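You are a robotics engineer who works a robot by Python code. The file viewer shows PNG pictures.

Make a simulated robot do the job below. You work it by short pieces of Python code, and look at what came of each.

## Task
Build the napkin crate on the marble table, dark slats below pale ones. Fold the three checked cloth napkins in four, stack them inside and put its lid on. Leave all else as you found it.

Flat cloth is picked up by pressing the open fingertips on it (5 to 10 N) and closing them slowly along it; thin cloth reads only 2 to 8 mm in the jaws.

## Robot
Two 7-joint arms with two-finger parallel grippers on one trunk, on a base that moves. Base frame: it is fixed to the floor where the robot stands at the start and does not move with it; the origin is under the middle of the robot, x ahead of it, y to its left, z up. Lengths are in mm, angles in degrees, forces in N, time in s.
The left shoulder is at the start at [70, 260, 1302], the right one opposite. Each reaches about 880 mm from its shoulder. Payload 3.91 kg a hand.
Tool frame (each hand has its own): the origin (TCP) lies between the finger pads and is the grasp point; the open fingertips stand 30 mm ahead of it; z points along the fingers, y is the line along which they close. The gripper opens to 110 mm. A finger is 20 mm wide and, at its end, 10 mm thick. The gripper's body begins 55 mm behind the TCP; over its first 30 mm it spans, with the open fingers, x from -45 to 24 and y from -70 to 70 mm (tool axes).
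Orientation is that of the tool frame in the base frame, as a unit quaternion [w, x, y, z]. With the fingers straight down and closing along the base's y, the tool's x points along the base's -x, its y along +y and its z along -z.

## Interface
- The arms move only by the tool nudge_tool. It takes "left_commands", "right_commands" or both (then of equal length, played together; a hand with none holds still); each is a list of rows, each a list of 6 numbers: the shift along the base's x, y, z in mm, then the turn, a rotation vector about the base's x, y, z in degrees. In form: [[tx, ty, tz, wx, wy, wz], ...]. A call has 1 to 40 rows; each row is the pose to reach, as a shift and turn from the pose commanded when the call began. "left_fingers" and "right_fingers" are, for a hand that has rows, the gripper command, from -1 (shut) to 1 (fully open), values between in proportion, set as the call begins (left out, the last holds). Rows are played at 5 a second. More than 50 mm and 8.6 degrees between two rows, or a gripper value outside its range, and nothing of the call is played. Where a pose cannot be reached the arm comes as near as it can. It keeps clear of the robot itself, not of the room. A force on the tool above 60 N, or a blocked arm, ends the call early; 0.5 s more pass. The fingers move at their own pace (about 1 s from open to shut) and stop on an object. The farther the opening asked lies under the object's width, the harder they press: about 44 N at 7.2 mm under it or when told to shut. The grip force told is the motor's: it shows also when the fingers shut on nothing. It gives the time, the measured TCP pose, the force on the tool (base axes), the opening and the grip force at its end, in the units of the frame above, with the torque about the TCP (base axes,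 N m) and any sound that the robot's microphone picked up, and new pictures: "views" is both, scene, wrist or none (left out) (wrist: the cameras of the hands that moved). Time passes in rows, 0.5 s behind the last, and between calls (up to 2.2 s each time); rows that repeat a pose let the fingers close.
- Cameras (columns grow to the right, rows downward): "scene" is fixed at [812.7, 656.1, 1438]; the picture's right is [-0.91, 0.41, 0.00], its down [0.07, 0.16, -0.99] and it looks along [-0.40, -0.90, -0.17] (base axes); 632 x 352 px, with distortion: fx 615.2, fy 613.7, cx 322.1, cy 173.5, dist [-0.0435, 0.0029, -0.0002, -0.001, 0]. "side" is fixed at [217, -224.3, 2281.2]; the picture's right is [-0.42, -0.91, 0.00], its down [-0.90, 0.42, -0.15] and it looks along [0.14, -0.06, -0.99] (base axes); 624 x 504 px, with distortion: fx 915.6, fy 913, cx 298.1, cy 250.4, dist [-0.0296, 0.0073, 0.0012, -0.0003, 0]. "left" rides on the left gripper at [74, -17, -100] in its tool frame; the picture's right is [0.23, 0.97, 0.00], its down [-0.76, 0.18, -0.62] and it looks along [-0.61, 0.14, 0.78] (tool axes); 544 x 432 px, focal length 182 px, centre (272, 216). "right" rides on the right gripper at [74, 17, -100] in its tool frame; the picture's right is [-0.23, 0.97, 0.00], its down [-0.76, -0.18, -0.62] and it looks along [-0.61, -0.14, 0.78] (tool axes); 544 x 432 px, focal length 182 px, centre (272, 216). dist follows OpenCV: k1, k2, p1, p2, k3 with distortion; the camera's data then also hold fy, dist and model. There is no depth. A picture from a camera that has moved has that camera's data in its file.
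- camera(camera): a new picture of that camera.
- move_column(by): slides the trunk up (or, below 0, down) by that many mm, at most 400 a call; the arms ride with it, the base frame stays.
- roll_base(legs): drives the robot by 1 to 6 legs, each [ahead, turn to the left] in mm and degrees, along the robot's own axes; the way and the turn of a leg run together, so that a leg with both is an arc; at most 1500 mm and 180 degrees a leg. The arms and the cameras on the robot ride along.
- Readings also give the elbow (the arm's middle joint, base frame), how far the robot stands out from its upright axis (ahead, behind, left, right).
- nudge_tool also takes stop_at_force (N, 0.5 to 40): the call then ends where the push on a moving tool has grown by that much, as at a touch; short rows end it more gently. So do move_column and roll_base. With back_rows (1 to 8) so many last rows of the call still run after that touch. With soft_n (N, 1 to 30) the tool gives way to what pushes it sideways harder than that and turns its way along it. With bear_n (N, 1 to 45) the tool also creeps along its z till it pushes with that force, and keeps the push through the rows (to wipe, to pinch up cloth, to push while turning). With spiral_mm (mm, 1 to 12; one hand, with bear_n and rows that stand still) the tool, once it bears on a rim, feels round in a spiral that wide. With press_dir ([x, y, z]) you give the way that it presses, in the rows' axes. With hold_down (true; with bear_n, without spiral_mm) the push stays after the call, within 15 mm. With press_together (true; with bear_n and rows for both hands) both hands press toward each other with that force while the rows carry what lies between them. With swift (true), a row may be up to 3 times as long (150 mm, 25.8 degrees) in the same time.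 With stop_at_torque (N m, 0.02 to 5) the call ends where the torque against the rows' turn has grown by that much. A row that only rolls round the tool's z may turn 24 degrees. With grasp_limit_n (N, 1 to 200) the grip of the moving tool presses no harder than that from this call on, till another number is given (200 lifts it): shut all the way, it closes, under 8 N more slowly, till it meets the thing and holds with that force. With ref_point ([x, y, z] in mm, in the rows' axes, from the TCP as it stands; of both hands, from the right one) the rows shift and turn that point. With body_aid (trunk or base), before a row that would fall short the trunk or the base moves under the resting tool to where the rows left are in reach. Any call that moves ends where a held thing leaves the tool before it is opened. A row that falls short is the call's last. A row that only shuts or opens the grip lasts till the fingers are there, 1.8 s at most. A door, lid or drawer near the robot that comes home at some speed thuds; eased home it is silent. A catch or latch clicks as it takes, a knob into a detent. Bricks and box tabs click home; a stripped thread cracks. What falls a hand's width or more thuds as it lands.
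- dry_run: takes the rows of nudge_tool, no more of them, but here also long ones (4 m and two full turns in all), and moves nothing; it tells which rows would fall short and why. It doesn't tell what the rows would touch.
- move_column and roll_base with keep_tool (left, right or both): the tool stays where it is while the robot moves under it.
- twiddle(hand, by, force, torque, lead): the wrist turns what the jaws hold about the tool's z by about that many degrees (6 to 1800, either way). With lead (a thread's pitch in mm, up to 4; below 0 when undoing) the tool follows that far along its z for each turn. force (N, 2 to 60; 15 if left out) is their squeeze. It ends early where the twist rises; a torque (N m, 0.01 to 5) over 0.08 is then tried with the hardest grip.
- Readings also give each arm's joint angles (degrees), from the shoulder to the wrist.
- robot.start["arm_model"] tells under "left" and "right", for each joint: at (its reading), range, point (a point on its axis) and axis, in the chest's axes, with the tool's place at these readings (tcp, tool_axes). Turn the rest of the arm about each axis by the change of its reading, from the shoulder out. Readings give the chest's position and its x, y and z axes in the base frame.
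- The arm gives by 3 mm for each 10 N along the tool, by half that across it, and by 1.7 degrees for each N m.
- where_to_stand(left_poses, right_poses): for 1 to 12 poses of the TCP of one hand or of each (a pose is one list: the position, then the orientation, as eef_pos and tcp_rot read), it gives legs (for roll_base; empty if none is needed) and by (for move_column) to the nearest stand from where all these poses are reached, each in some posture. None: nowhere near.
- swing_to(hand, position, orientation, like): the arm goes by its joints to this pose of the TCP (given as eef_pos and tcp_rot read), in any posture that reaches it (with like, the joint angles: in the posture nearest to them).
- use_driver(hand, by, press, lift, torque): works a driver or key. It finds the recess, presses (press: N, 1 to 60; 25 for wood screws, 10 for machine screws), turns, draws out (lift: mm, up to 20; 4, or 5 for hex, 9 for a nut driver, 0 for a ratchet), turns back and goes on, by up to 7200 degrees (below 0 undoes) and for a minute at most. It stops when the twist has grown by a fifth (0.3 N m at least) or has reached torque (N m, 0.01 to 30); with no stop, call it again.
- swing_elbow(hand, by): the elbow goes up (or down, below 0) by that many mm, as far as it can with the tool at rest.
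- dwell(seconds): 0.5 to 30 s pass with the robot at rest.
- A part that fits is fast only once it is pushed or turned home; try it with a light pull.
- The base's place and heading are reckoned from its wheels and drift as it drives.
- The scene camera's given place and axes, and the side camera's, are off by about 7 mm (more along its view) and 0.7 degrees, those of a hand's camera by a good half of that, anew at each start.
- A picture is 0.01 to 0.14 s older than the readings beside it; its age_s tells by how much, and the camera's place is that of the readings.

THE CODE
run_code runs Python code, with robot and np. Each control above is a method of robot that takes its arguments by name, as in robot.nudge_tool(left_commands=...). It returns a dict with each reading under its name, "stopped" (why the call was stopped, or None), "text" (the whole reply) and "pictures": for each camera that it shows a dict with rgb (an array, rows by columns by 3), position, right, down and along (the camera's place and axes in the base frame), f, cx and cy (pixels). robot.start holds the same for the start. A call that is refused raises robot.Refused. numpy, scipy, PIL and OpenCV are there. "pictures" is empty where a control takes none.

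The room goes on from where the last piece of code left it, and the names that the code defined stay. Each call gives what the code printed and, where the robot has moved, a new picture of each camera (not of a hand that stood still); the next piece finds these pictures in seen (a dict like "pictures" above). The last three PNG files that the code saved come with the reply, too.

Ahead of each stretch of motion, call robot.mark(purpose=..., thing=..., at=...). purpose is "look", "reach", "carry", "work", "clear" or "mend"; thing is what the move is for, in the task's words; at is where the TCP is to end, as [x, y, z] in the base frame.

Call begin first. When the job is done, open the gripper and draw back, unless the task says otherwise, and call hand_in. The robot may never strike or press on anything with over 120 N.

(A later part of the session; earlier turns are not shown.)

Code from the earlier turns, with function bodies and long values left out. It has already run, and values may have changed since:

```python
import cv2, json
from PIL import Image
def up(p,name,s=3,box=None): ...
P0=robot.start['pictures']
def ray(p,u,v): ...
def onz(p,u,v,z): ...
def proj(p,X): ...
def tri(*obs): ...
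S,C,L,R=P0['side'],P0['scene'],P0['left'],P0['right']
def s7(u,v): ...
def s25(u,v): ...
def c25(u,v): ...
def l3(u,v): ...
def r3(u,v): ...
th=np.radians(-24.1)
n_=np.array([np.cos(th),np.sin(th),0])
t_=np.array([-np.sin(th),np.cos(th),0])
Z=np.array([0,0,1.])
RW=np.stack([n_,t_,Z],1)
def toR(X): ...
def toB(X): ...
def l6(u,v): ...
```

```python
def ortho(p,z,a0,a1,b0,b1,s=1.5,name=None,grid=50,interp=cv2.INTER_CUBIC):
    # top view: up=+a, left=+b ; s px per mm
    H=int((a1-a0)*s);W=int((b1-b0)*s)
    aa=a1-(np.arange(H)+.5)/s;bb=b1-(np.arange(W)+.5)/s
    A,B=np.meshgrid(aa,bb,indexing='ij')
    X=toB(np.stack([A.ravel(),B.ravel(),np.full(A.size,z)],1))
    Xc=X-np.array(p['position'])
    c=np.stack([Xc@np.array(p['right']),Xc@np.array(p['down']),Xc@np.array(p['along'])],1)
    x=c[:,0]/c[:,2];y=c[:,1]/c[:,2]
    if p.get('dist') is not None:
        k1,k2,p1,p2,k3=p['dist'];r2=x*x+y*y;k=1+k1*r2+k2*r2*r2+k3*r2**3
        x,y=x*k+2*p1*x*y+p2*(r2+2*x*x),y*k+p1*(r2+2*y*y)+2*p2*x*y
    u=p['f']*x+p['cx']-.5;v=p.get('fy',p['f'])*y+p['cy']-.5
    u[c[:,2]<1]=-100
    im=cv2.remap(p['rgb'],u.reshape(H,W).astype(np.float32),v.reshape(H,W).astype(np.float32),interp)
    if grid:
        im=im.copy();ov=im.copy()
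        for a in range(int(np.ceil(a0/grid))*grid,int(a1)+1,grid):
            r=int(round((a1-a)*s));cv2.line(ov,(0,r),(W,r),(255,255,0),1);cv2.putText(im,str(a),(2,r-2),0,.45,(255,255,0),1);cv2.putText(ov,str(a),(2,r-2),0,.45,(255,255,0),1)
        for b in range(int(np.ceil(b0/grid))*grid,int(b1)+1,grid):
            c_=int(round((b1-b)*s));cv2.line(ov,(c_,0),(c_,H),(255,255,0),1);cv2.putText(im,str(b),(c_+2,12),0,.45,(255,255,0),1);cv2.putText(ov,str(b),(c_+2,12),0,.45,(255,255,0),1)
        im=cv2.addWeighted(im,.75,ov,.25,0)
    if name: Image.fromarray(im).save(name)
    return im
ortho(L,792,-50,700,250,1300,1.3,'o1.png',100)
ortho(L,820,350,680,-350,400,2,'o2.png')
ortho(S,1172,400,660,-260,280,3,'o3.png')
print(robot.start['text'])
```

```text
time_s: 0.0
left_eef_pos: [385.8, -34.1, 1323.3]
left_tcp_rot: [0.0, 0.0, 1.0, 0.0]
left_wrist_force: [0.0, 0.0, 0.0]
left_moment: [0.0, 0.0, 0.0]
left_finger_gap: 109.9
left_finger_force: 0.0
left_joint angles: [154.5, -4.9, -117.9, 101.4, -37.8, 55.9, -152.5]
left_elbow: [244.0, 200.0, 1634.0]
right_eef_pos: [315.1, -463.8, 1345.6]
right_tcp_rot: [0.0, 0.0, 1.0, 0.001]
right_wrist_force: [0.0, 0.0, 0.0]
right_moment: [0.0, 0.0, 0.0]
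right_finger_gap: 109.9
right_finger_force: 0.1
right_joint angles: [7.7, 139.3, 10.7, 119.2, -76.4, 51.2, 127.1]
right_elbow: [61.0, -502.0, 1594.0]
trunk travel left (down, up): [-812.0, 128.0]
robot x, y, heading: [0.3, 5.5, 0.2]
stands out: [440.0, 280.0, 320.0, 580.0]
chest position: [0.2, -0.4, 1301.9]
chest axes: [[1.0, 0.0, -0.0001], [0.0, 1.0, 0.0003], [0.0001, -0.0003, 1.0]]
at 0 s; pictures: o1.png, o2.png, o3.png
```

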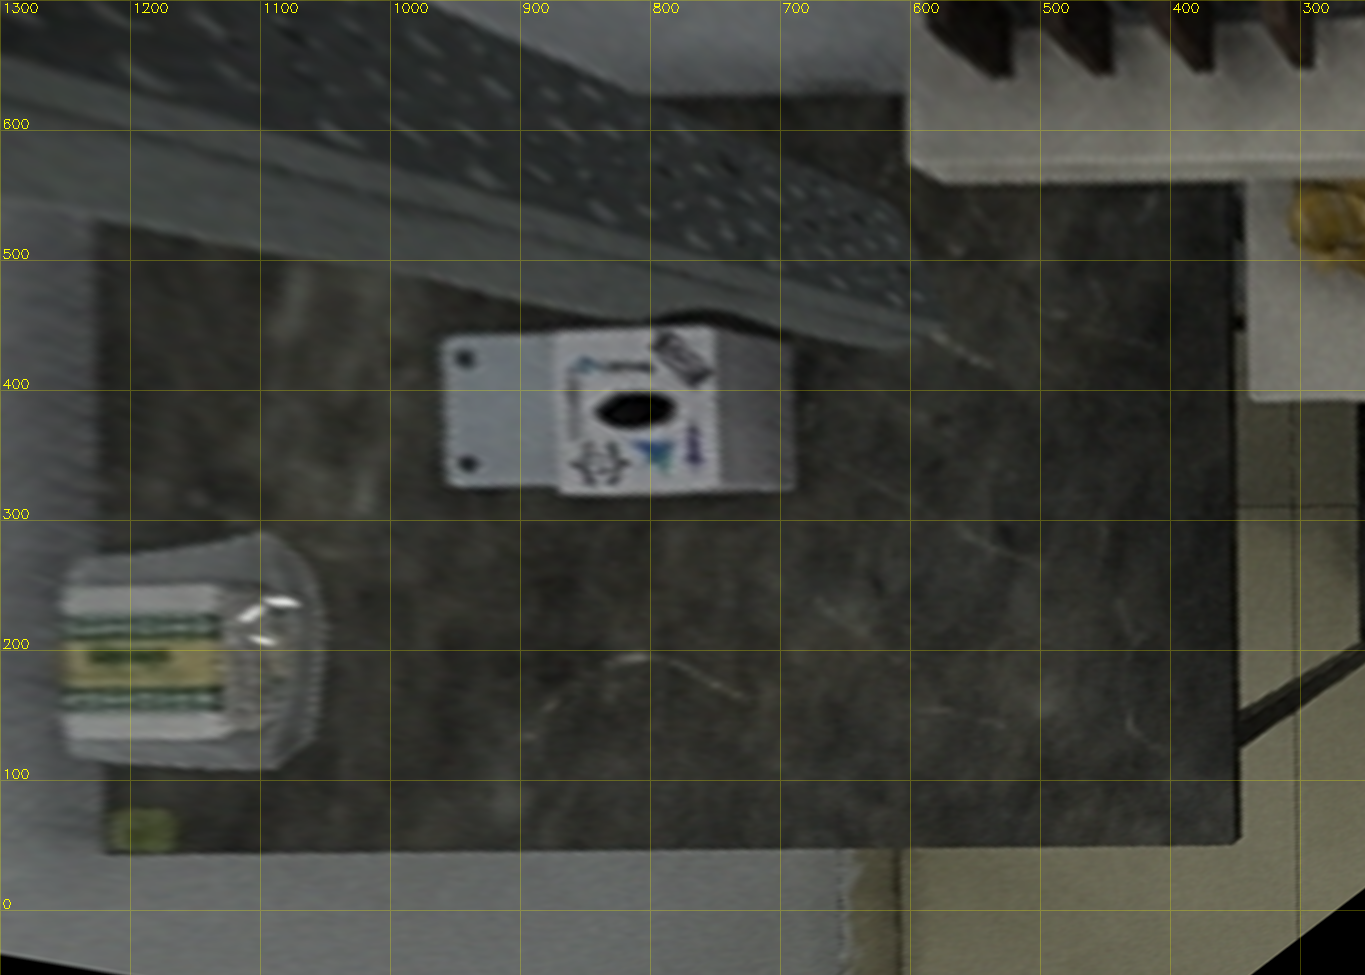

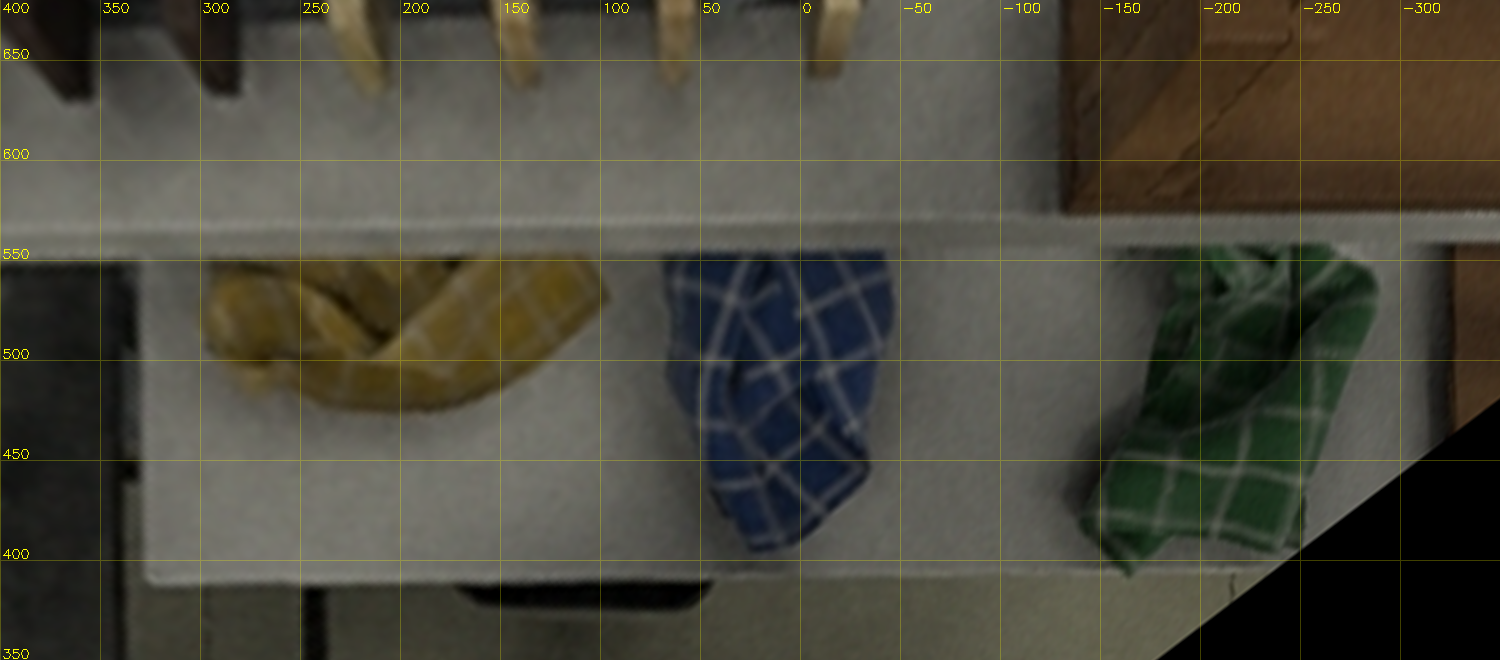

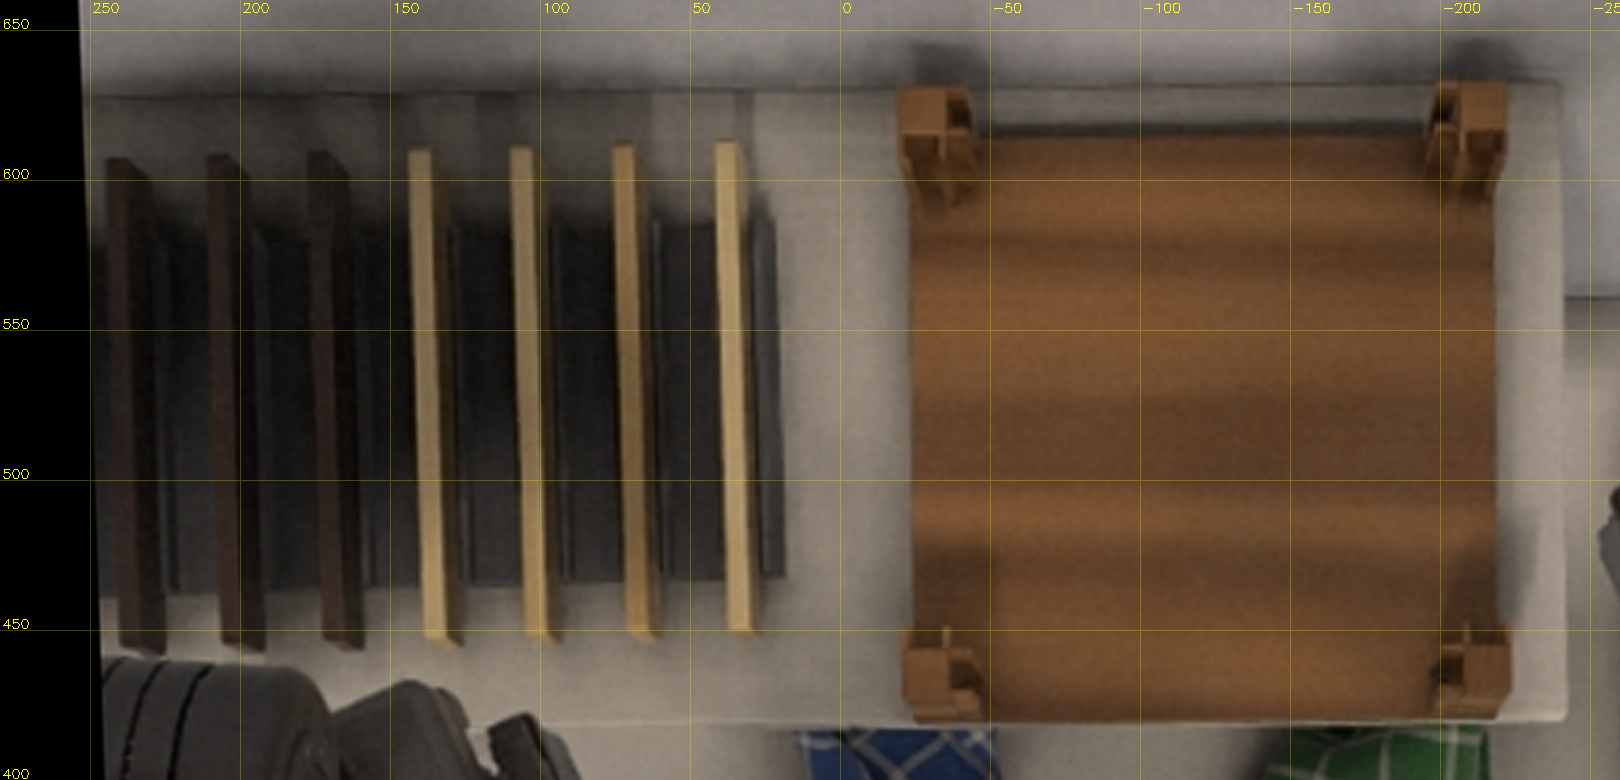

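```python
from scipy.spatial.transform import Rotation as Rot, Slerp
from scipy.optimize import least_squares
AM=robot.start['arm_model']
def fk(hand,q,full=False):
    m=AM[hand];Rm=np.eye(3);t=np.zeros(3);pts=[]
    for i in range(7):
        p=np.array(m['point'][i]);ax=np.array(m['axis'][i]);ax=ax/np.linalg.norm(ax)
        pts.append(Rm@p+t)
        Ri=Rot.from_rotvec(ax*np.radians(q[i]-m['at'][i])).as_matrix()
        t=Rm@(p-Ri@p)+t;Rm=Rm@Ri
    P=Rm@np.array(m['tcp'])+t;O=Rm@np.array(m['tool_axes']).T
    return (P,O,np.array(pts)) if full else (P,O)
def ik(hand,P,O,q0,w=0.02):
    rg=np.array(AM[hand]['range'])
    q0=np.clip(q0,rg[:,0]+1,rg[:,1]-1)
    def f(q):
        p,o=fk(hand,q)
        return np.r_[p-P,200*Rot.from_matrix(o@O.T).as_rotvec(),w*(q-q0)]
    r=least_squares(f,q0,bounds=(rg[:,0],rg[:,1]),max_nfev=60)
    return r.x,np.linalg.norm(r.fun[:6])
def down(yaw,tilt=0,roll=0):
    # tool orientation in room frame: yaw 0 = camera toward -a, closing along b; tilt>0 fingers point ahead
    return (Rot.from_euler('z',yaw,degrees=True)*Rot.from_euler('y',-tilt,degrees=True)*Rot.from_euler('x',roll,degrees=True)).as_matrix()@np.diag([-1.,1,-1])
def sols(hand,Pr,Or,stand,n=14,seed=0):
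    a,b,h,z=stand;Rh=Rot.from_euler('z',h,degrees=True).as_matrix()
    P=Rh.T@(np.array(Pr,float)-[a,b,z]);O=Rh.T@Or
    rg=np.array(AM[hand]['range']);rs=np.random.RandomState(seed);out=[]
    for i in range(n):
        q,e=ik(hand,P,O,rs.uniform(rg[:,0],rg[:,1]))
        if e<1:
            el=Rh@fk(hand,q,True)[2][3]+[a,b,z]
            out.append((np.min(np.minimum(q-rg[:,0],rg[:,1]-q)),q,el))
    out.sort(key=lambda x:-x[0]);return out
st=(0,0,0,1302)
for nm,Pr,y in [('post',(437,-30,1200),0),('put',(397,613,860),0),('rack8',(533,270,1185),0),('rack1',(533,35,1185),0),('far',(581,520,850),90),('far-',(581,520,850),-90),('near',(399,520,850),90),('near-',(399,520,850),-90),('left',(490,611,850),0),('right',(490,429,850),0)]:
    o=sols('left',Pr,down(y),st)
    print(nm,len(o))
    for m,q,el in o[:3]: print('   ',round(m),q.round(),el.round())
r=robot.dry_run(left_commands=[[0,0,-20,0,0,0]]);print(r)
```

```text
post 5
    5 [ 123.   -3. -100.   98.  -73.   31. -167.] [ 389.  209. 1501.]
    5 [ 150.  -17. -142.  104.   -8.   42. -145.] [ 269.  129. 1597.]
    4 [ 120.   -3.  -97.   98.  -77.   29. -168.] [ 396.  210. 1489.]
put 6
    9 [ 36.  70. -50.  77. -75. -13.  89.] [ 173.  609. 1192.]
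    4 [ 96.  30. 143.  85.  34.   9. 153.] [ 391.  463. 1311.]
    2 [  23.   14.   60.   85.  -36. -113.  -26.] [225. 378. 976.]
rack8 1
    0 [ 138.  -19.  147.  104.   44.   36. -166.] [ 332.  153. 1555.]
rack1 3
    0 [ 134.   -5. -136.   91.  -38.   43. -172.] [ 356.  205. 1545.]
    0 [ 134.   -5. -136.   91.  -38.   43. -172.] [ 356.  205. 1545.]
    0 [ 134.   -5. -136.   91.  -38.   43. -172.] [ 356.  205. 1545.]
far 7
    23 [ 45.  15.  13.  44.  60. -92.  11.] [ 348.  365. 1065.]
    18 [ 37.  18.  28.  55. -33. -97.  89.] [ 307.  393. 1037.]
    18 [ 38.  16.  14.  56.  30. -97.  39.] [ 315.  375. 1035.]
far- 10
    19 [ 39.  20.  29.  51. -47. -96. -78.] [ 312.  405. 1048.]
    18 [ 37.  18.  27.  56. -28. -97. -94.] [ 306.  390. 1034.]
    17 [  36.   17.   26.   58.  -18.  -98. -103.] [ 304.  385. 1030.]
near 6
    14 [  61.   70.  -90.   95.  -63.  -12. -158.] [ 210.  605. 1225.]
    14 [  61.   70.  -90.   95.  -63.  -12. -158.] [ 210.  605. 1224.]
    1 [  14.    6.   44.   99.  -14. -114.   58.] [182. 321. 944.]
near- 9
    30 [  79.   68. -117.   96.  -54.   -8.   27.] [ 231.  602. 1257.]
    16 [ 88.  10. 131.  97.  49.  -6.  75.] [ 438.  349. 1272.]
    11 [ 43.  68. -63.  93. -73. -17.  18.] [ 193.  602. 1190.]
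left 8
    13 [  27.   22.   30.   67.   14. -102.  -50.] [ 253.  415. 1007.]
    13 [  29.   21.   41.   67.  -22. -102.  -24.] [ 256.  415. 1009.]
    4 [ 49.  53. -45.  45. -80. -23.  71.] [ 269.  551. 1160.]
right 5
    3 [  17.    8.   18.   92.    6. -112.  -25.] [210. 324. 955.]
    3 [  17.   10.   15.   92.   13. -112.  -29.] [208. 332. 956.]
    2 [  23.    1.   37.   91.  -35. -113.   -3.] [238. 284. 962.]
{'stopped': None, 'text': 'every row is in reach', 'every row is in reach': '', 'pictures': {}}
at 0 s; pictures: scene, side
```

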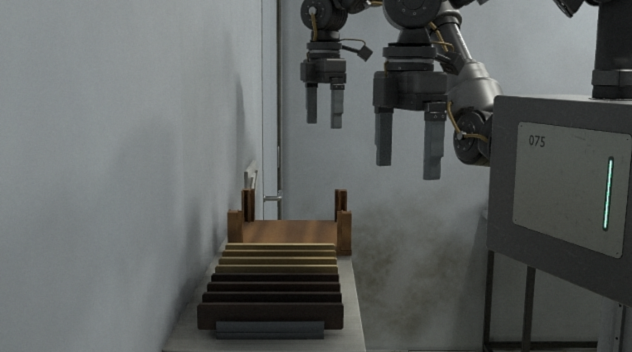

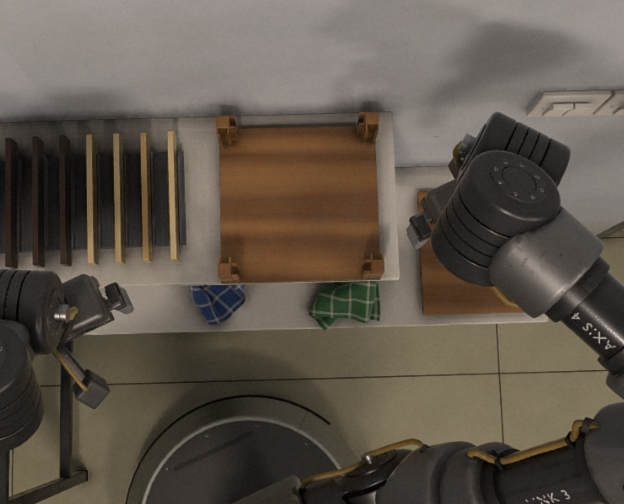

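```python
def bfk(hand,Q):
    m=AM[hand];N=len(Q);Rm=np.tile(np.eye(3),(N,1,1));t=np.zeros((N,3));pts=[];axs=[]
    for i in range(7):
        p=np.array(m['point'][i]);ax=np.array(m['axis'][i]);ax=ax/np.linalg.norm(ax)
        pts.append(Rm@p+t);axs.append(Rm@ax)
        a=np.radians(Q[:,i]-m['at'][i]);K=np.array([[0,-ax[2],ax[1]],[ax[2],0,-ax[0]],[-ax[1],ax[0],0]])
        Ri=np.eye(3)+np.sin(a)[:,None,None]*K+(1-np.cos(a))[:,None,None]*(K@K)
        t=np.einsum('nij,nj->ni',Rm,p-Ri@p)+t;Rm=Rm@Ri
    return Rm@np.array(m['tcp'])+t,Rm@np.array(m['tool_axes']).T,np.stack(pts,1),np.stack(axs,1)
def bik(hand,P,O,Q,it=40,lim=True):
    rg=np.array(AM[hand]['range']);Q=Q.copy()
    for k in range(it):
        p,o,pts,axs=bfk(hand,Q)
        e=np.c_[P-p,250*Rot.from_matrix(O@o.transpose(0,2,1)).as_rotvec()]
        J=np.concatenate([np.cross(axs,p[:,None]-pts),250*axs],2).transpose(0,2,1)
        dq=np.degrees(np.einsum('nji,nj->ni',J,np.linalg.solve(J@J.transpose(0,2,1)+100*np.eye(6),e[...,None])[...,0]))
        dq*=np.minimum(1,25/(np.abs(dq).max(1)+1e-9))[:,None]
        Q=Q+dq
        if lim: Q=np.clip(Q,rg[:,0],rg[:,1])
    p,o,pts,axs=bfk(hand,Q)
    e=np.linalg.norm(np.c_[P-p,250*Rot.from_matrix(O@o.transpose(0,2,1)).as_rotvec()],axis=1)
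    return Q,e,pts
def fam(hand,Pr,Or,stand,n=300):
    a,b,h,z=stand;Rh=Rot.from_euler('z',h,degrees=True).as_matrix()
    P=Rh.T@(np.array(Pr,float)-[a,b,z]);O=Rh.T@Or
    rg=np.array(AM[hand]['range']);rs=np.random.RandomState(0)
    Q,e,pts=bik(hand,P,O,rs.uniform(rg[:,0],rg[:,1],(n,7)))
    ok=e<1;Q=Q[ok];el=pts[ok,3]@Rh.T+[a,b,z]
    mg=np.minimum(Q-rg[:,0],rg[:,1]-Q).min(1) if len(Q) else np.zeros(0)
    return Q,el,mg
def best(hand,Pr,Or,stand):
    Q,el,mg=fam(hand,Pr,Or,stand);s=''
    sg=1 if hand=='left' else -1
    for nm,sel in (('OUT',Q[:,2]*sg<-25),('DN',abs(Q[:,2])<=25),('IN',Q[:,2]*sg>25)):
        if sel.any():
            i=np.where(sel)[0][mg[sel].argmax()];s+=f' | {nm} {mg[i]:.0f} {Q[i].round().astype(int)} {el[i].round().astype(int)}'
    return s
for st in [(0,0,0,1302),(0,0,0,1420),(0,0,24,1420)]:
  print(st)
  for nm,Pr,y in [('post',(437,-30,1200),0),('post90',(437,-30,1200),-90),('rack8',(533,270,1185),0),('rack8r',(533,270,1185),180),('rack1',(533,35,1185),0),('rack1r',(533,35,1185),180),('far',(561,520,850),90),('far-',(561,520,850),-90),('near',(379,520,850),90),('near-',(379,520,850),-90),('left',(470,611,850),0),('leftr',(470,611,850),180),('right',(470,429,850),0),('rightr',(470,429,850),180)]:
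    print(' ',nm,best('left',Pr,down(y),st))
```

```text
(0, 0, 0, 1302)
  post  | OUT 14 [ 141   -9 -126  103  -35   40 -154] [ 319  175 1576]
  post90  | OUT 19 [ 127   -4 -106  100  -65   33  106] [ 375  205 1521]
  rack8  | OUT 14 [ 131   28 -131  102  -64   31  158] [ 344  417 1513] | IN 2 [ 136  -21  142  103   50   35 -164] [ 336  141 1545]
  rack8r  | OUT 17 [ 130   29 -128  101  -67   30  -23] [ 347  422 1506] | IN 2 [137 -21 143 103  49  35  15] [ 336  143 1546]
  rack1  | OUT 5 [ 137   -8 -142   92  -28   44 -167] [ 344  191 1555]
  rack1r  | OUT 22 [ 127   -1 -123   88  -57   38    0] [ 381  228 1516]
  far  | OUT 15 [  83   43 -129   57  -50   17 -157] [ 360  499 1249] | DN 17 [ 40  17   8  51  64 -98   9] [ 326  373 1046] | IN 24 [ 81  10 122  53  60  10 -69] [ 429  355 1225]
  far-  | OUT 27 [  80   44 -120   55  -55   14   18] [ 356  502 1237] | DN 15 [  36   17   10   58   47 -100 -155] [ 307  377 1029] | IN 24 [ 80  10 122  53  60  10 111] [ 429  355 1225]
  near  | OUT 19 [  80   70 -119  100  -52   -9 -153] [ 218  608 1261] | IN 21 [  85    8  126   99   56  -11 -106] [ 438  336 1249]
  near-  | OUT 29 [  76   71 -113  100  -55  -10   26] [ 212  609 1254] | IN 24 [ 82   6 122  99  60 -12  76] [ 438  327 1235]
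  left  | OUT 27 [  75   61 -110   64  -57    7   97] [ 270  577 1238] | DN 10 [  25   23   23   69   39 -105  -70] [ 243  422 1005] | IN 11 [  25   20   36   72    3 -104  -43] [238 409 995]
  leftr  | OUT 29 [  78   60 -116   65  -55    9  -81] [ 274  576 1245] | DN 10 [  25   23   23   69   40 -105  110] [ 243  422 1005] | IN 22 [ 80  19 120  62  62   3   5] [ 410  411 1225]
  right  | OUT 28 [  81   53 -117   92  -56   -7  129] [ 316  545 1249] | DN 2 [  16    6   24   96   -3 -113  -21] [198 309 948] | IN 7 [  71  -13   99   89   76  -18 -165] [ 424  208 1176]
  rightr  | OUT 28 [  82   52 -119   92  -55   -6  -51] [ 318  544 1252] | DN 2 [  15    6   22   96    0 -113  157] [196 314 948] | IN 18 [ 88  -5 129  93  51  -4   3] [ 448  250 1266]
(0, 0, 0, 1420)
  post  | OUT 14 [ 120   -9 -121  103  -49   22 -158] [ 397  174 1593]
  post90  | OUT 18 [ 111   -5 -109  101  -66   17  107] [ 422  196 1547]
  rack8  | OUT 14 [ 112   32 -123  102  -66   14  158] [ 385  439 1532] | IN 0 [ 122  -23  141  104   47   20 -166] [ 386  132 1586]
  rack8r  | OUT 21 [ 114   31 -126  103  -63   15  -21] [ 384  434 1543] | IN 2 [123 -21 145 105  43  20  13] [ 385  141 1595]
  rack1  | OUT 3 [ 123   -9 -144   93  -29   30 -167] [ 394  181 1602]
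  rack1r  | OUT 23 [ 111    0 -120   89  -60   22   -1] [ 428  234 1543]
  far  | OUT 14 [  63   28 -133   23  -37   33 -158] [ 368  416 1243] | DN 35 [ 36  18  22  37  -2 -76  65] [ 301  386 1146] | IN 32 [ 38  15  25  34  18 -74  44] [ 317  370 1153]
  far-  | OUT 17 [  62   27 -130   19  -40   33   18] [ 367  409 1237] | DN 35 [  36   17   23   37    4  -76 -122] [ 305  380 1146] | IN 33 [  38   15   25   35   17  -74 -135] [ 315  370 1152]
  near  | OUT 18 [  68   58 -129   82  -31   -5 -154] [ 269  567 1318] | DN 7 [  9  45  -9  72 -77 -43 165] [ 143  523 1156] | IN 26 [ 64   5 120  78  58 -20 -84] [ 399  321 1240]
  near-  | OUT 41 [  52   61 -101   81  -43  -10   17] [ 231  578 1288] | DN 13 [ 13  51 -25  74 -71 -34  -9] [ 153  547 1185] | IN 25 [ 63   4 118  77  59 -21  97] [ 396  317 1235]
  left  | OUT 35 [  59   47 -112   38  -43   18   93] [ 304  516 1264] | DN 34 [ 27  32  23  36 -46 -69   8] [ 238  474 1155] | IN 40 [ 25  28  31  42 -36 -75  -5] [ 234  454 1137]
  leftr  | OUT 33 [  59   47 -114   38  -42   19  -85] [ 305  516 1266] | DN 21 [  36   40   -9   23  -59  -45 -149] [ 267  501 1202] | IN 39 [ 33  18  40  41  37 -75 102] [ 284  398 1138]
  right  | OUT 37 [  63   45 -110   73  -47   -7  118] [ 321  508 1279] | DN 26 [ 19   4  14  70  56 -89 -70] [ 220  297 1073] | IN 24 [ 15   8  29  73 -45 -91  14] [ 195  331 1068]
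  rightr  | OUT 37 [  62   45 -109   73  -47   -8  -62] [ 320  508 1277] | DN 26 [ 19   4  14  70  58 -89 107] [ 222  296 1074] | IN 19 [ 71  -3 128  72  48  -8  17] [ 421  264 1276]
(0, 0, 24, 1420)
  post 
  post90 
  rack8  | OUT 18 [ 107   -5 -121   67  -66   28  139] [ 314  361 1513]
  rack8r  | OUT 18 [ 108   -5 -123   68  -64   29  -39] [ 313  359 1518]
  rack1 
  rack1r 
  far 
  far- 
  near  | OUT 16 [ 39  20 -27  44 -68 -56 140] [ 138  474 1158] | DN 34 [ 29  11   3  54 -50 -80 108] [ 118  417 1110] | IN 14 [ 38  -9  26  46  65 -65 -14] [ 208  329 1142]
  near-  | OUT 33 [  66   25 -112   53  -51    0    9] [ 196  517 1263] | DN 34 [ 29  11   3  54 -50 -80 -72] [ 118  416 1110] | IN 13 [ 71 -10 130  56  44   6 100] [ 295  372 1280]
  left 
  leftr 
  right  | OUT 27 [ 45   5 -25  29 -49 -62  37] [ 214  401 1175] | DN 28 [ 45   5 -24  30 -49 -63  36] [ 213  400 1173] | IN 12 [  63  -11  108   20   56   11 -130] [ 278  358 1238]
  rightr  | OUT 27 [  46    5  -26   29  -50  -62 -142] [ 215  401 1176] | DN 20 [  42    4  -18   34  -44  -69 -152] [ 202  392 1158] | IN 13 [ 62 -10 105  15  57  10  54] [ 273  368 1234]
at 0 s; pictures: none, as the robot has not moved
```

```python
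robot.mark(purpose="reach",thing="napkin crate base",at=list(toB([386,-34,1323]).round()))
r=robot.roll_base(legs=[[0,-24.1]])
print(r['text'])
for k,v in r['pictures'].items(): print(k,v['position'],v['along'])
```

```text
time_s: 2.1
left_eef_pos: [338.7, -186.7, 1323.0]
left_tcp_rot: [0.0, 0.205, 0.979, 0.0]
left_wrist_force: [0.3, 0.1, 0.0]
left_moment: [-0.01, 0.05, 0.01]
left_finger_gap: 109.9
left_finger_force: 0.1
left_joint angles: [154.5, -5.0, -117.9, 101.4, -37.8, 55.9, -152.4]
left_elbow: [304.0, 85.0, 1634.0]
right_eef_pos: [101.8, -551.7, 1345.8]
right_tcp_rot: [0.0, 0.205, 0.979, 0.001]
right_wrist_force: [-0.2, 0.4, -0.3]
right_moment: [-0.07, -0.02, 0.01]
right_finger_gap: 109.9
right_finger_force: 0.0
right_joint angles: [7.7, 139.4, 10.7, 119.1, -76.4, 51.3, 127.1]
right_elbow: [-146.0, -484.0, 1594.0]
trunk travel left (down, up): [-812.0, 128.0]
robot x, y, heading: [1.5, 0.7, -23.9]
stands out: [440.0, 280.0, 320.0, 580.0]
chest position: [-0.7, -0.8, 1301.9]
chest axes: [[0.9158, -0.4016, 0.0003], [0.4016, 0.9158, 0.0008], [-0.0006, -0.0007, 1.0]]
scene [ 812.7  656.1 1438. ] [-0.4  -0.9  -0.17]
at 2 s; pictures: scene, right, left, side
```

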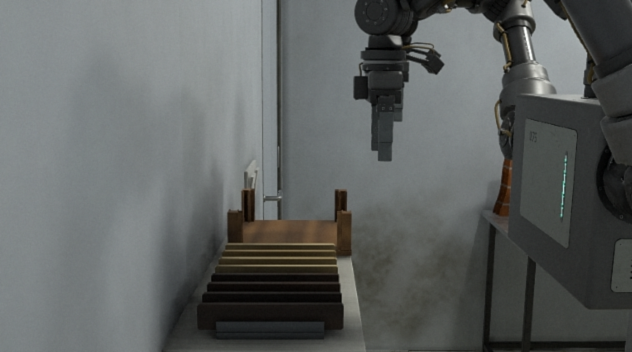

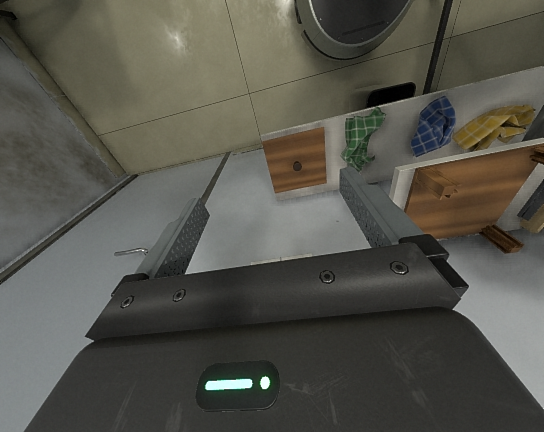

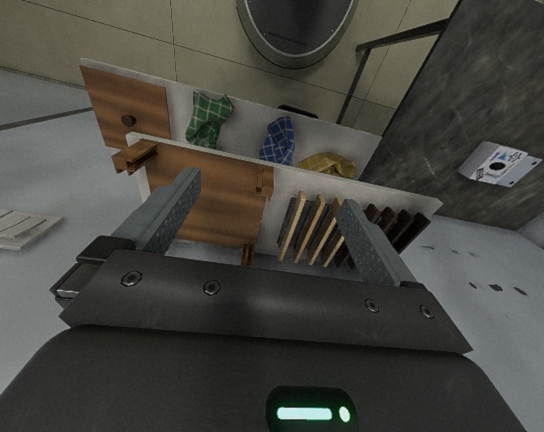

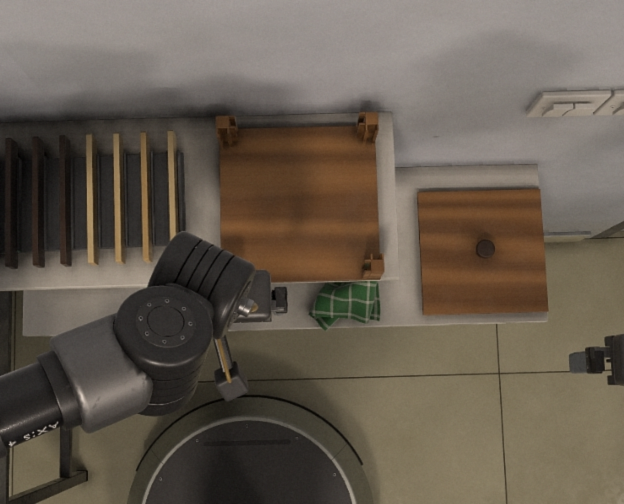

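```python
P1=dict(seen);last=r
def Rq(q): return Rot.from_quat([q[1],q[2],q[3],q[0]]).as_matrix()
def pose(hand,r=None):
    r=r or last
    return np.array(r[hand+'_eef_pos'],float),Rq(r[hand+'_tcp_rot'])
def crop(p,box,s,name=None,pts=None,gam=1.0,ticks=10):
    im=p['rgb'][box[1]:box[3],box[0]:box[2]].astype(np.float32)/255
    im=np.clip(cv2.resize(im,None,fx=s,fy=s,interpolation=cv2.INTER_CUBIC),0,1)**gam
    im=(im*255).astype(np.uint8).copy()
    if ticks:
        for u in range(-(-box[0]//ticks)*ticks,box[2],ticks):
            x=int((u-box[0])*s);cv2.line(im,(x,0),(x,6),(255,255,0),1)
            if u%(2*ticks)==0: cv2.putText(im,str(u),(x-12,18),0,.4,(255,255,0),1)
        for v in range(-(-box[1]//ticks)*ticks,box[3],ticks):
            y=int((v-box[1])*s);cv2.line(im,(0,y),(6,y),(255,255,0),1)
            if v%(2*ticks)==0: cv2.putText(im,str(v),(8,y+4),0,.4,(255,255,0),1)
    if pts is not None:
        for u,v in pts: cv2.circle(im,(int((u-box[0])*s),int((v-box[1])*s)),2,(255,0,0),-1)
    if name: Image.fromarray(im).save(name)
    return im
tips=np.array([[x,y,z] for x in(-10,10) for y in(-55,55,-65,65) for z in (30,)]+[[x,y,z] for x in(-10,10) for y in(-55,55) for z in (0,-30)],float)
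for h in('left','right'):
    p,o=pose(h);c=P1[h]
    print(h,o.T@(c['position']-p),o.T@c['right'],o.T@c['down'],o.T@c['along'])
    crop(c,(110,140,440,300),5,h+'_f.png',proj(c,tips@o.T+p),gam=.7)
crop(P1['left'],(100,110,320,280),7,'l.png',gam=.7)
```

```text
left [  74.09  -17.28 -100.9 ] [ 0.23  0.97 -0.  ] [-0.76  0.18 -0.62] [-0.61  0.14  0.78]
right [ 74.78  17.79 -99.33] [-0.23  0.97 -0.  ] [-0.76 -0.18 -0.62] [-0.61 -0.14  0.78]
at 2 s; pictures: left_f.png, right_f.png, l.png
```

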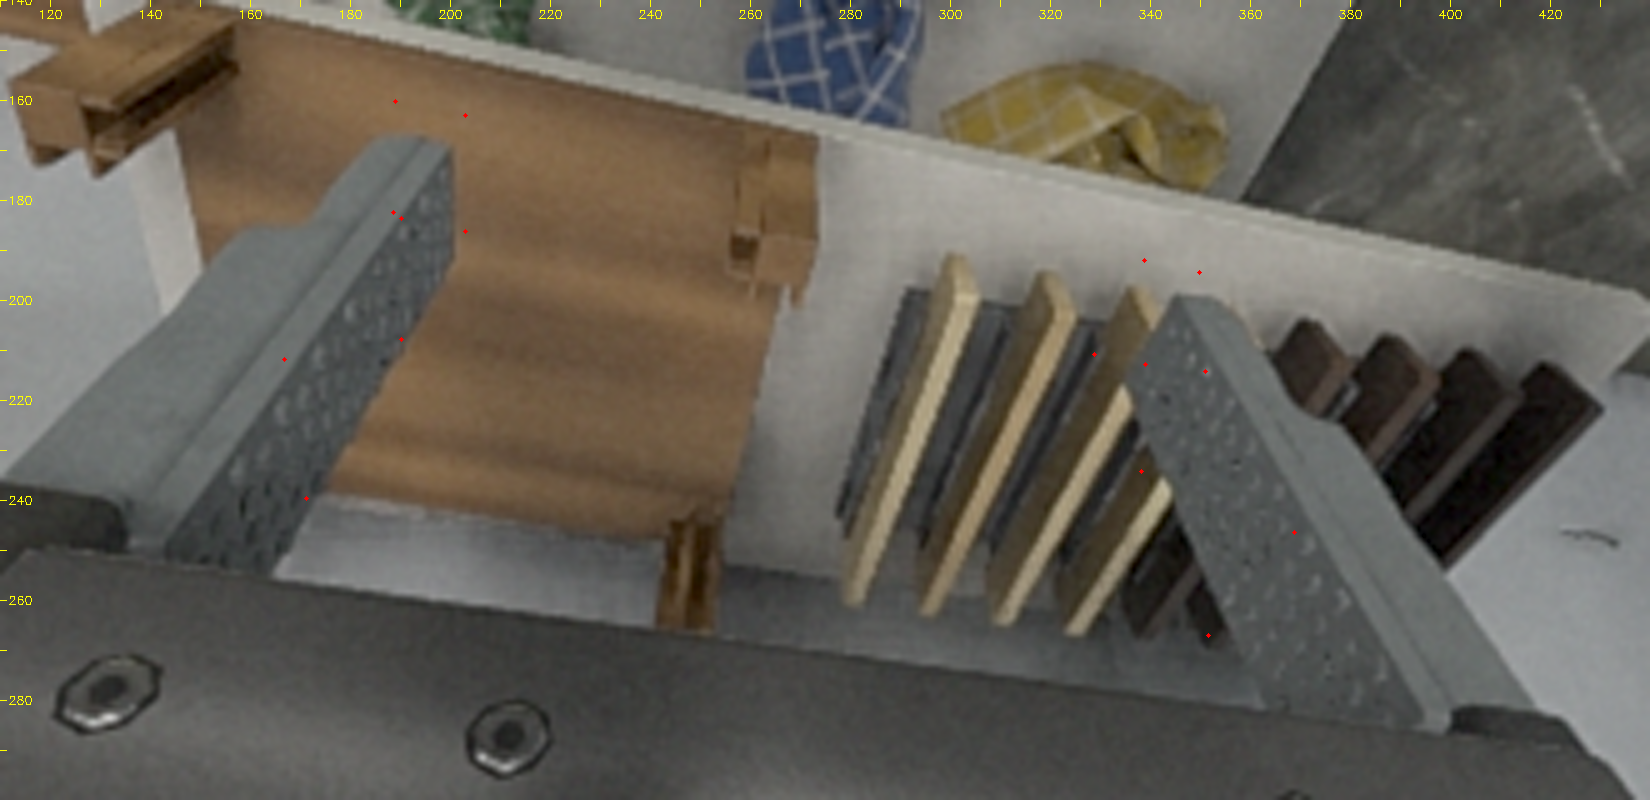

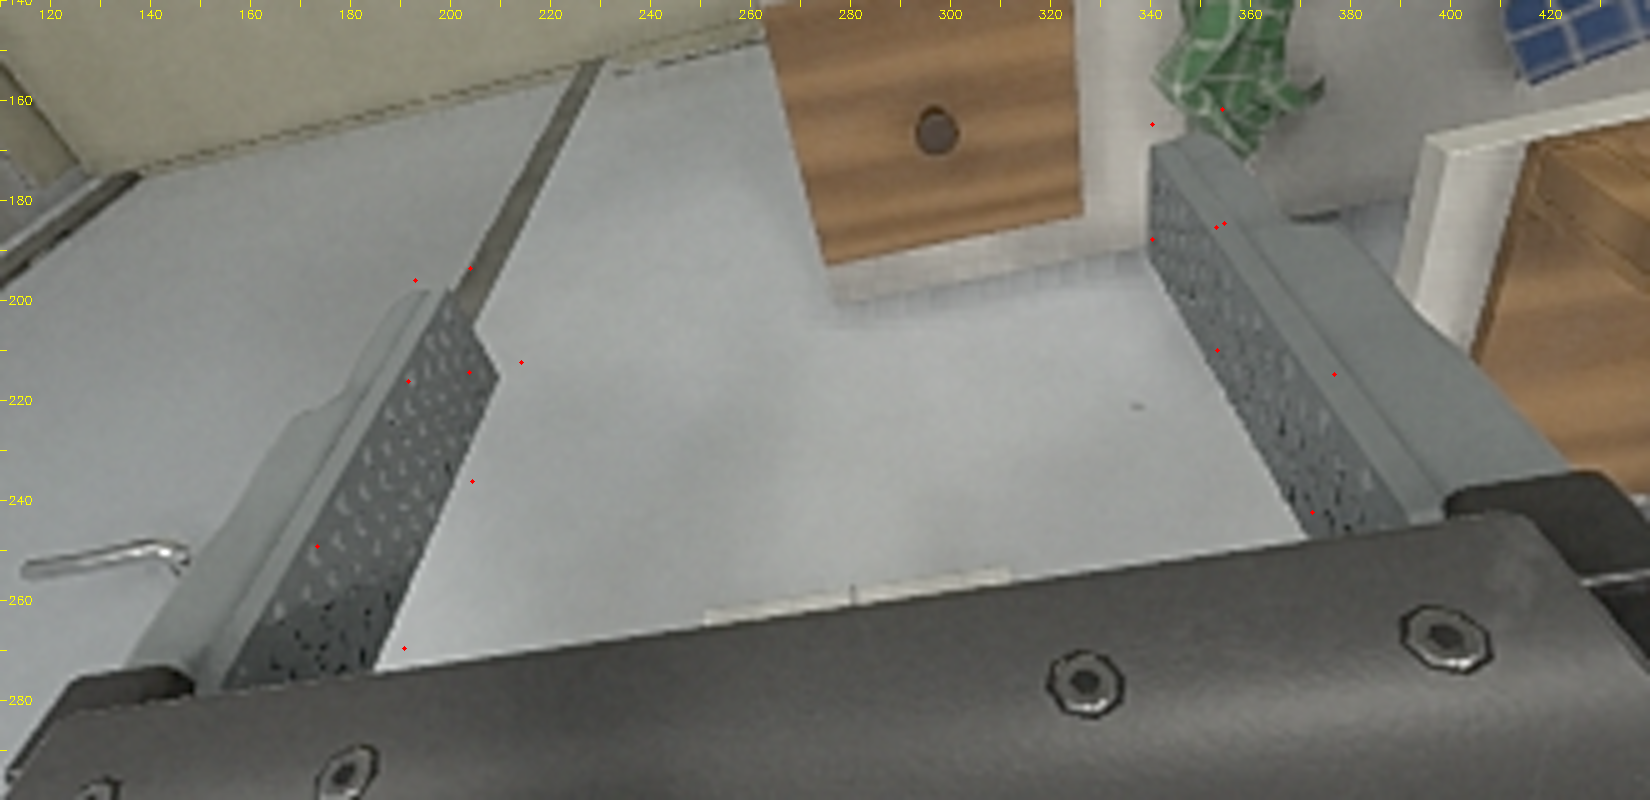

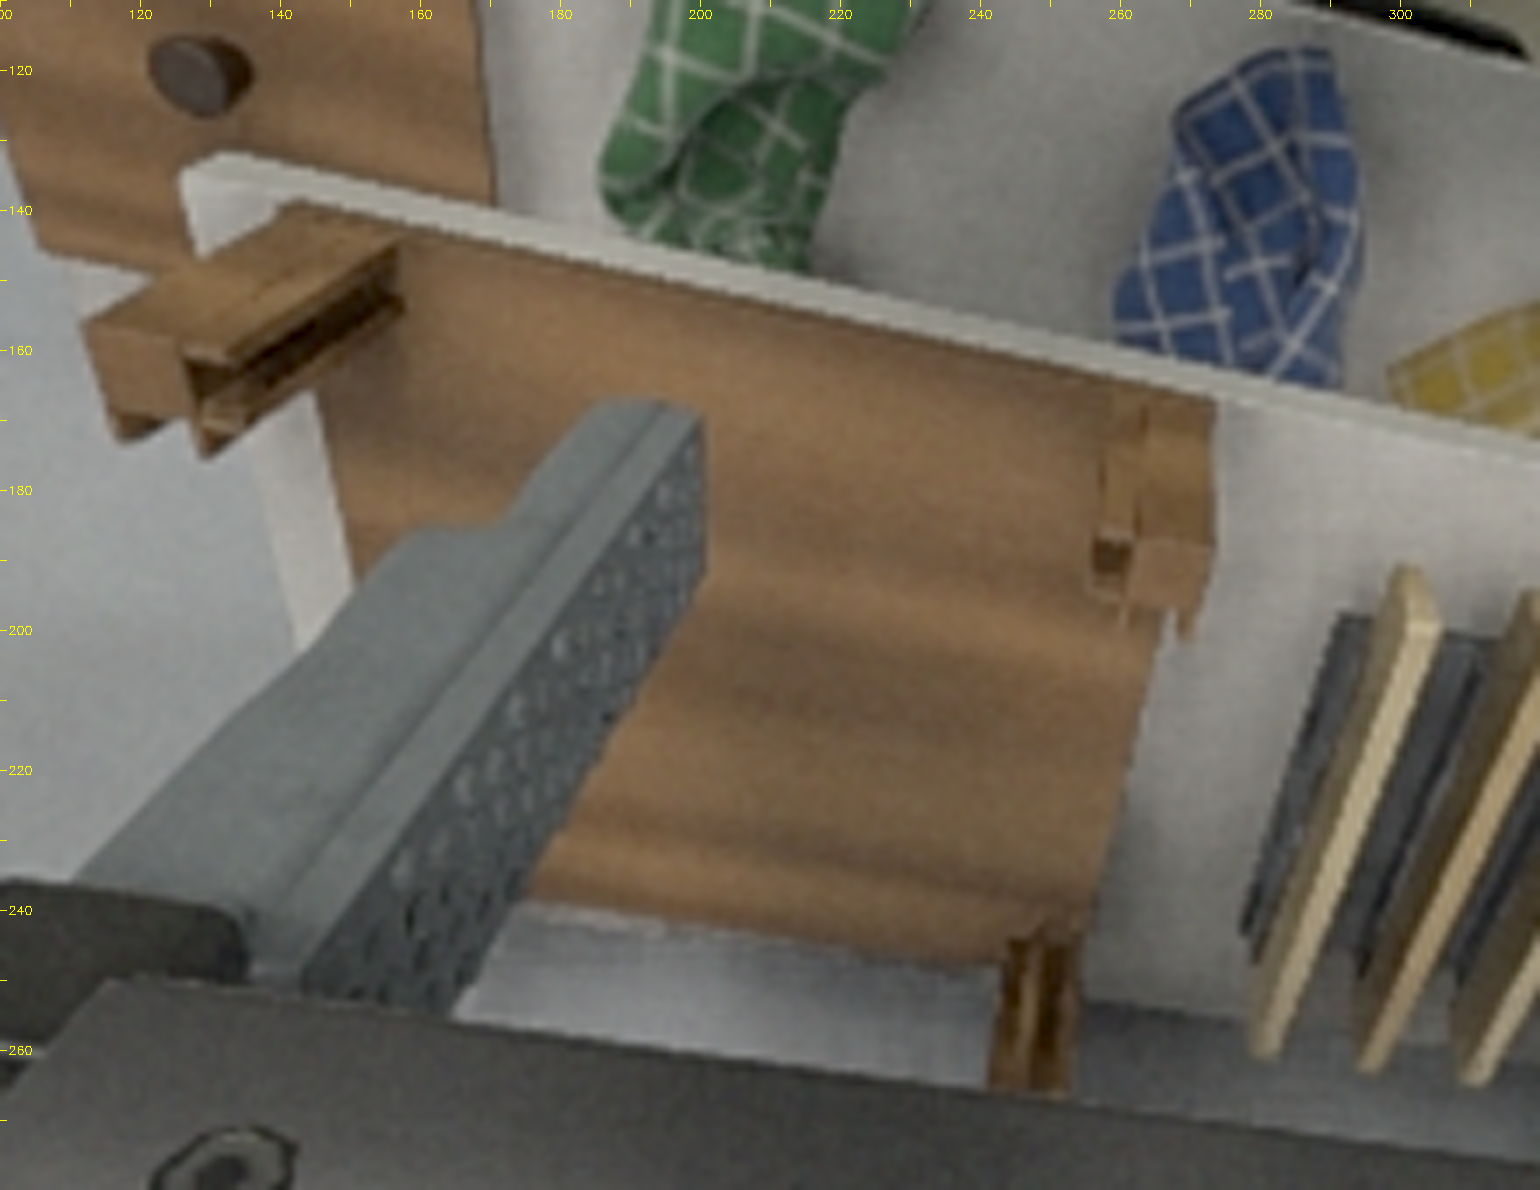

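```python
crop(P1['left'],(240,160,450,290),7.5,'a.png',gam=.6)
crop(P1['right'],(250,80,544,270),5.5,'b.png',gam=.7)
crop(P1['side'],(0,100,260,345),6,'c.png',gam=.7)
```

```text
at 2 s; pictures: a.png, b.png, c.png
```

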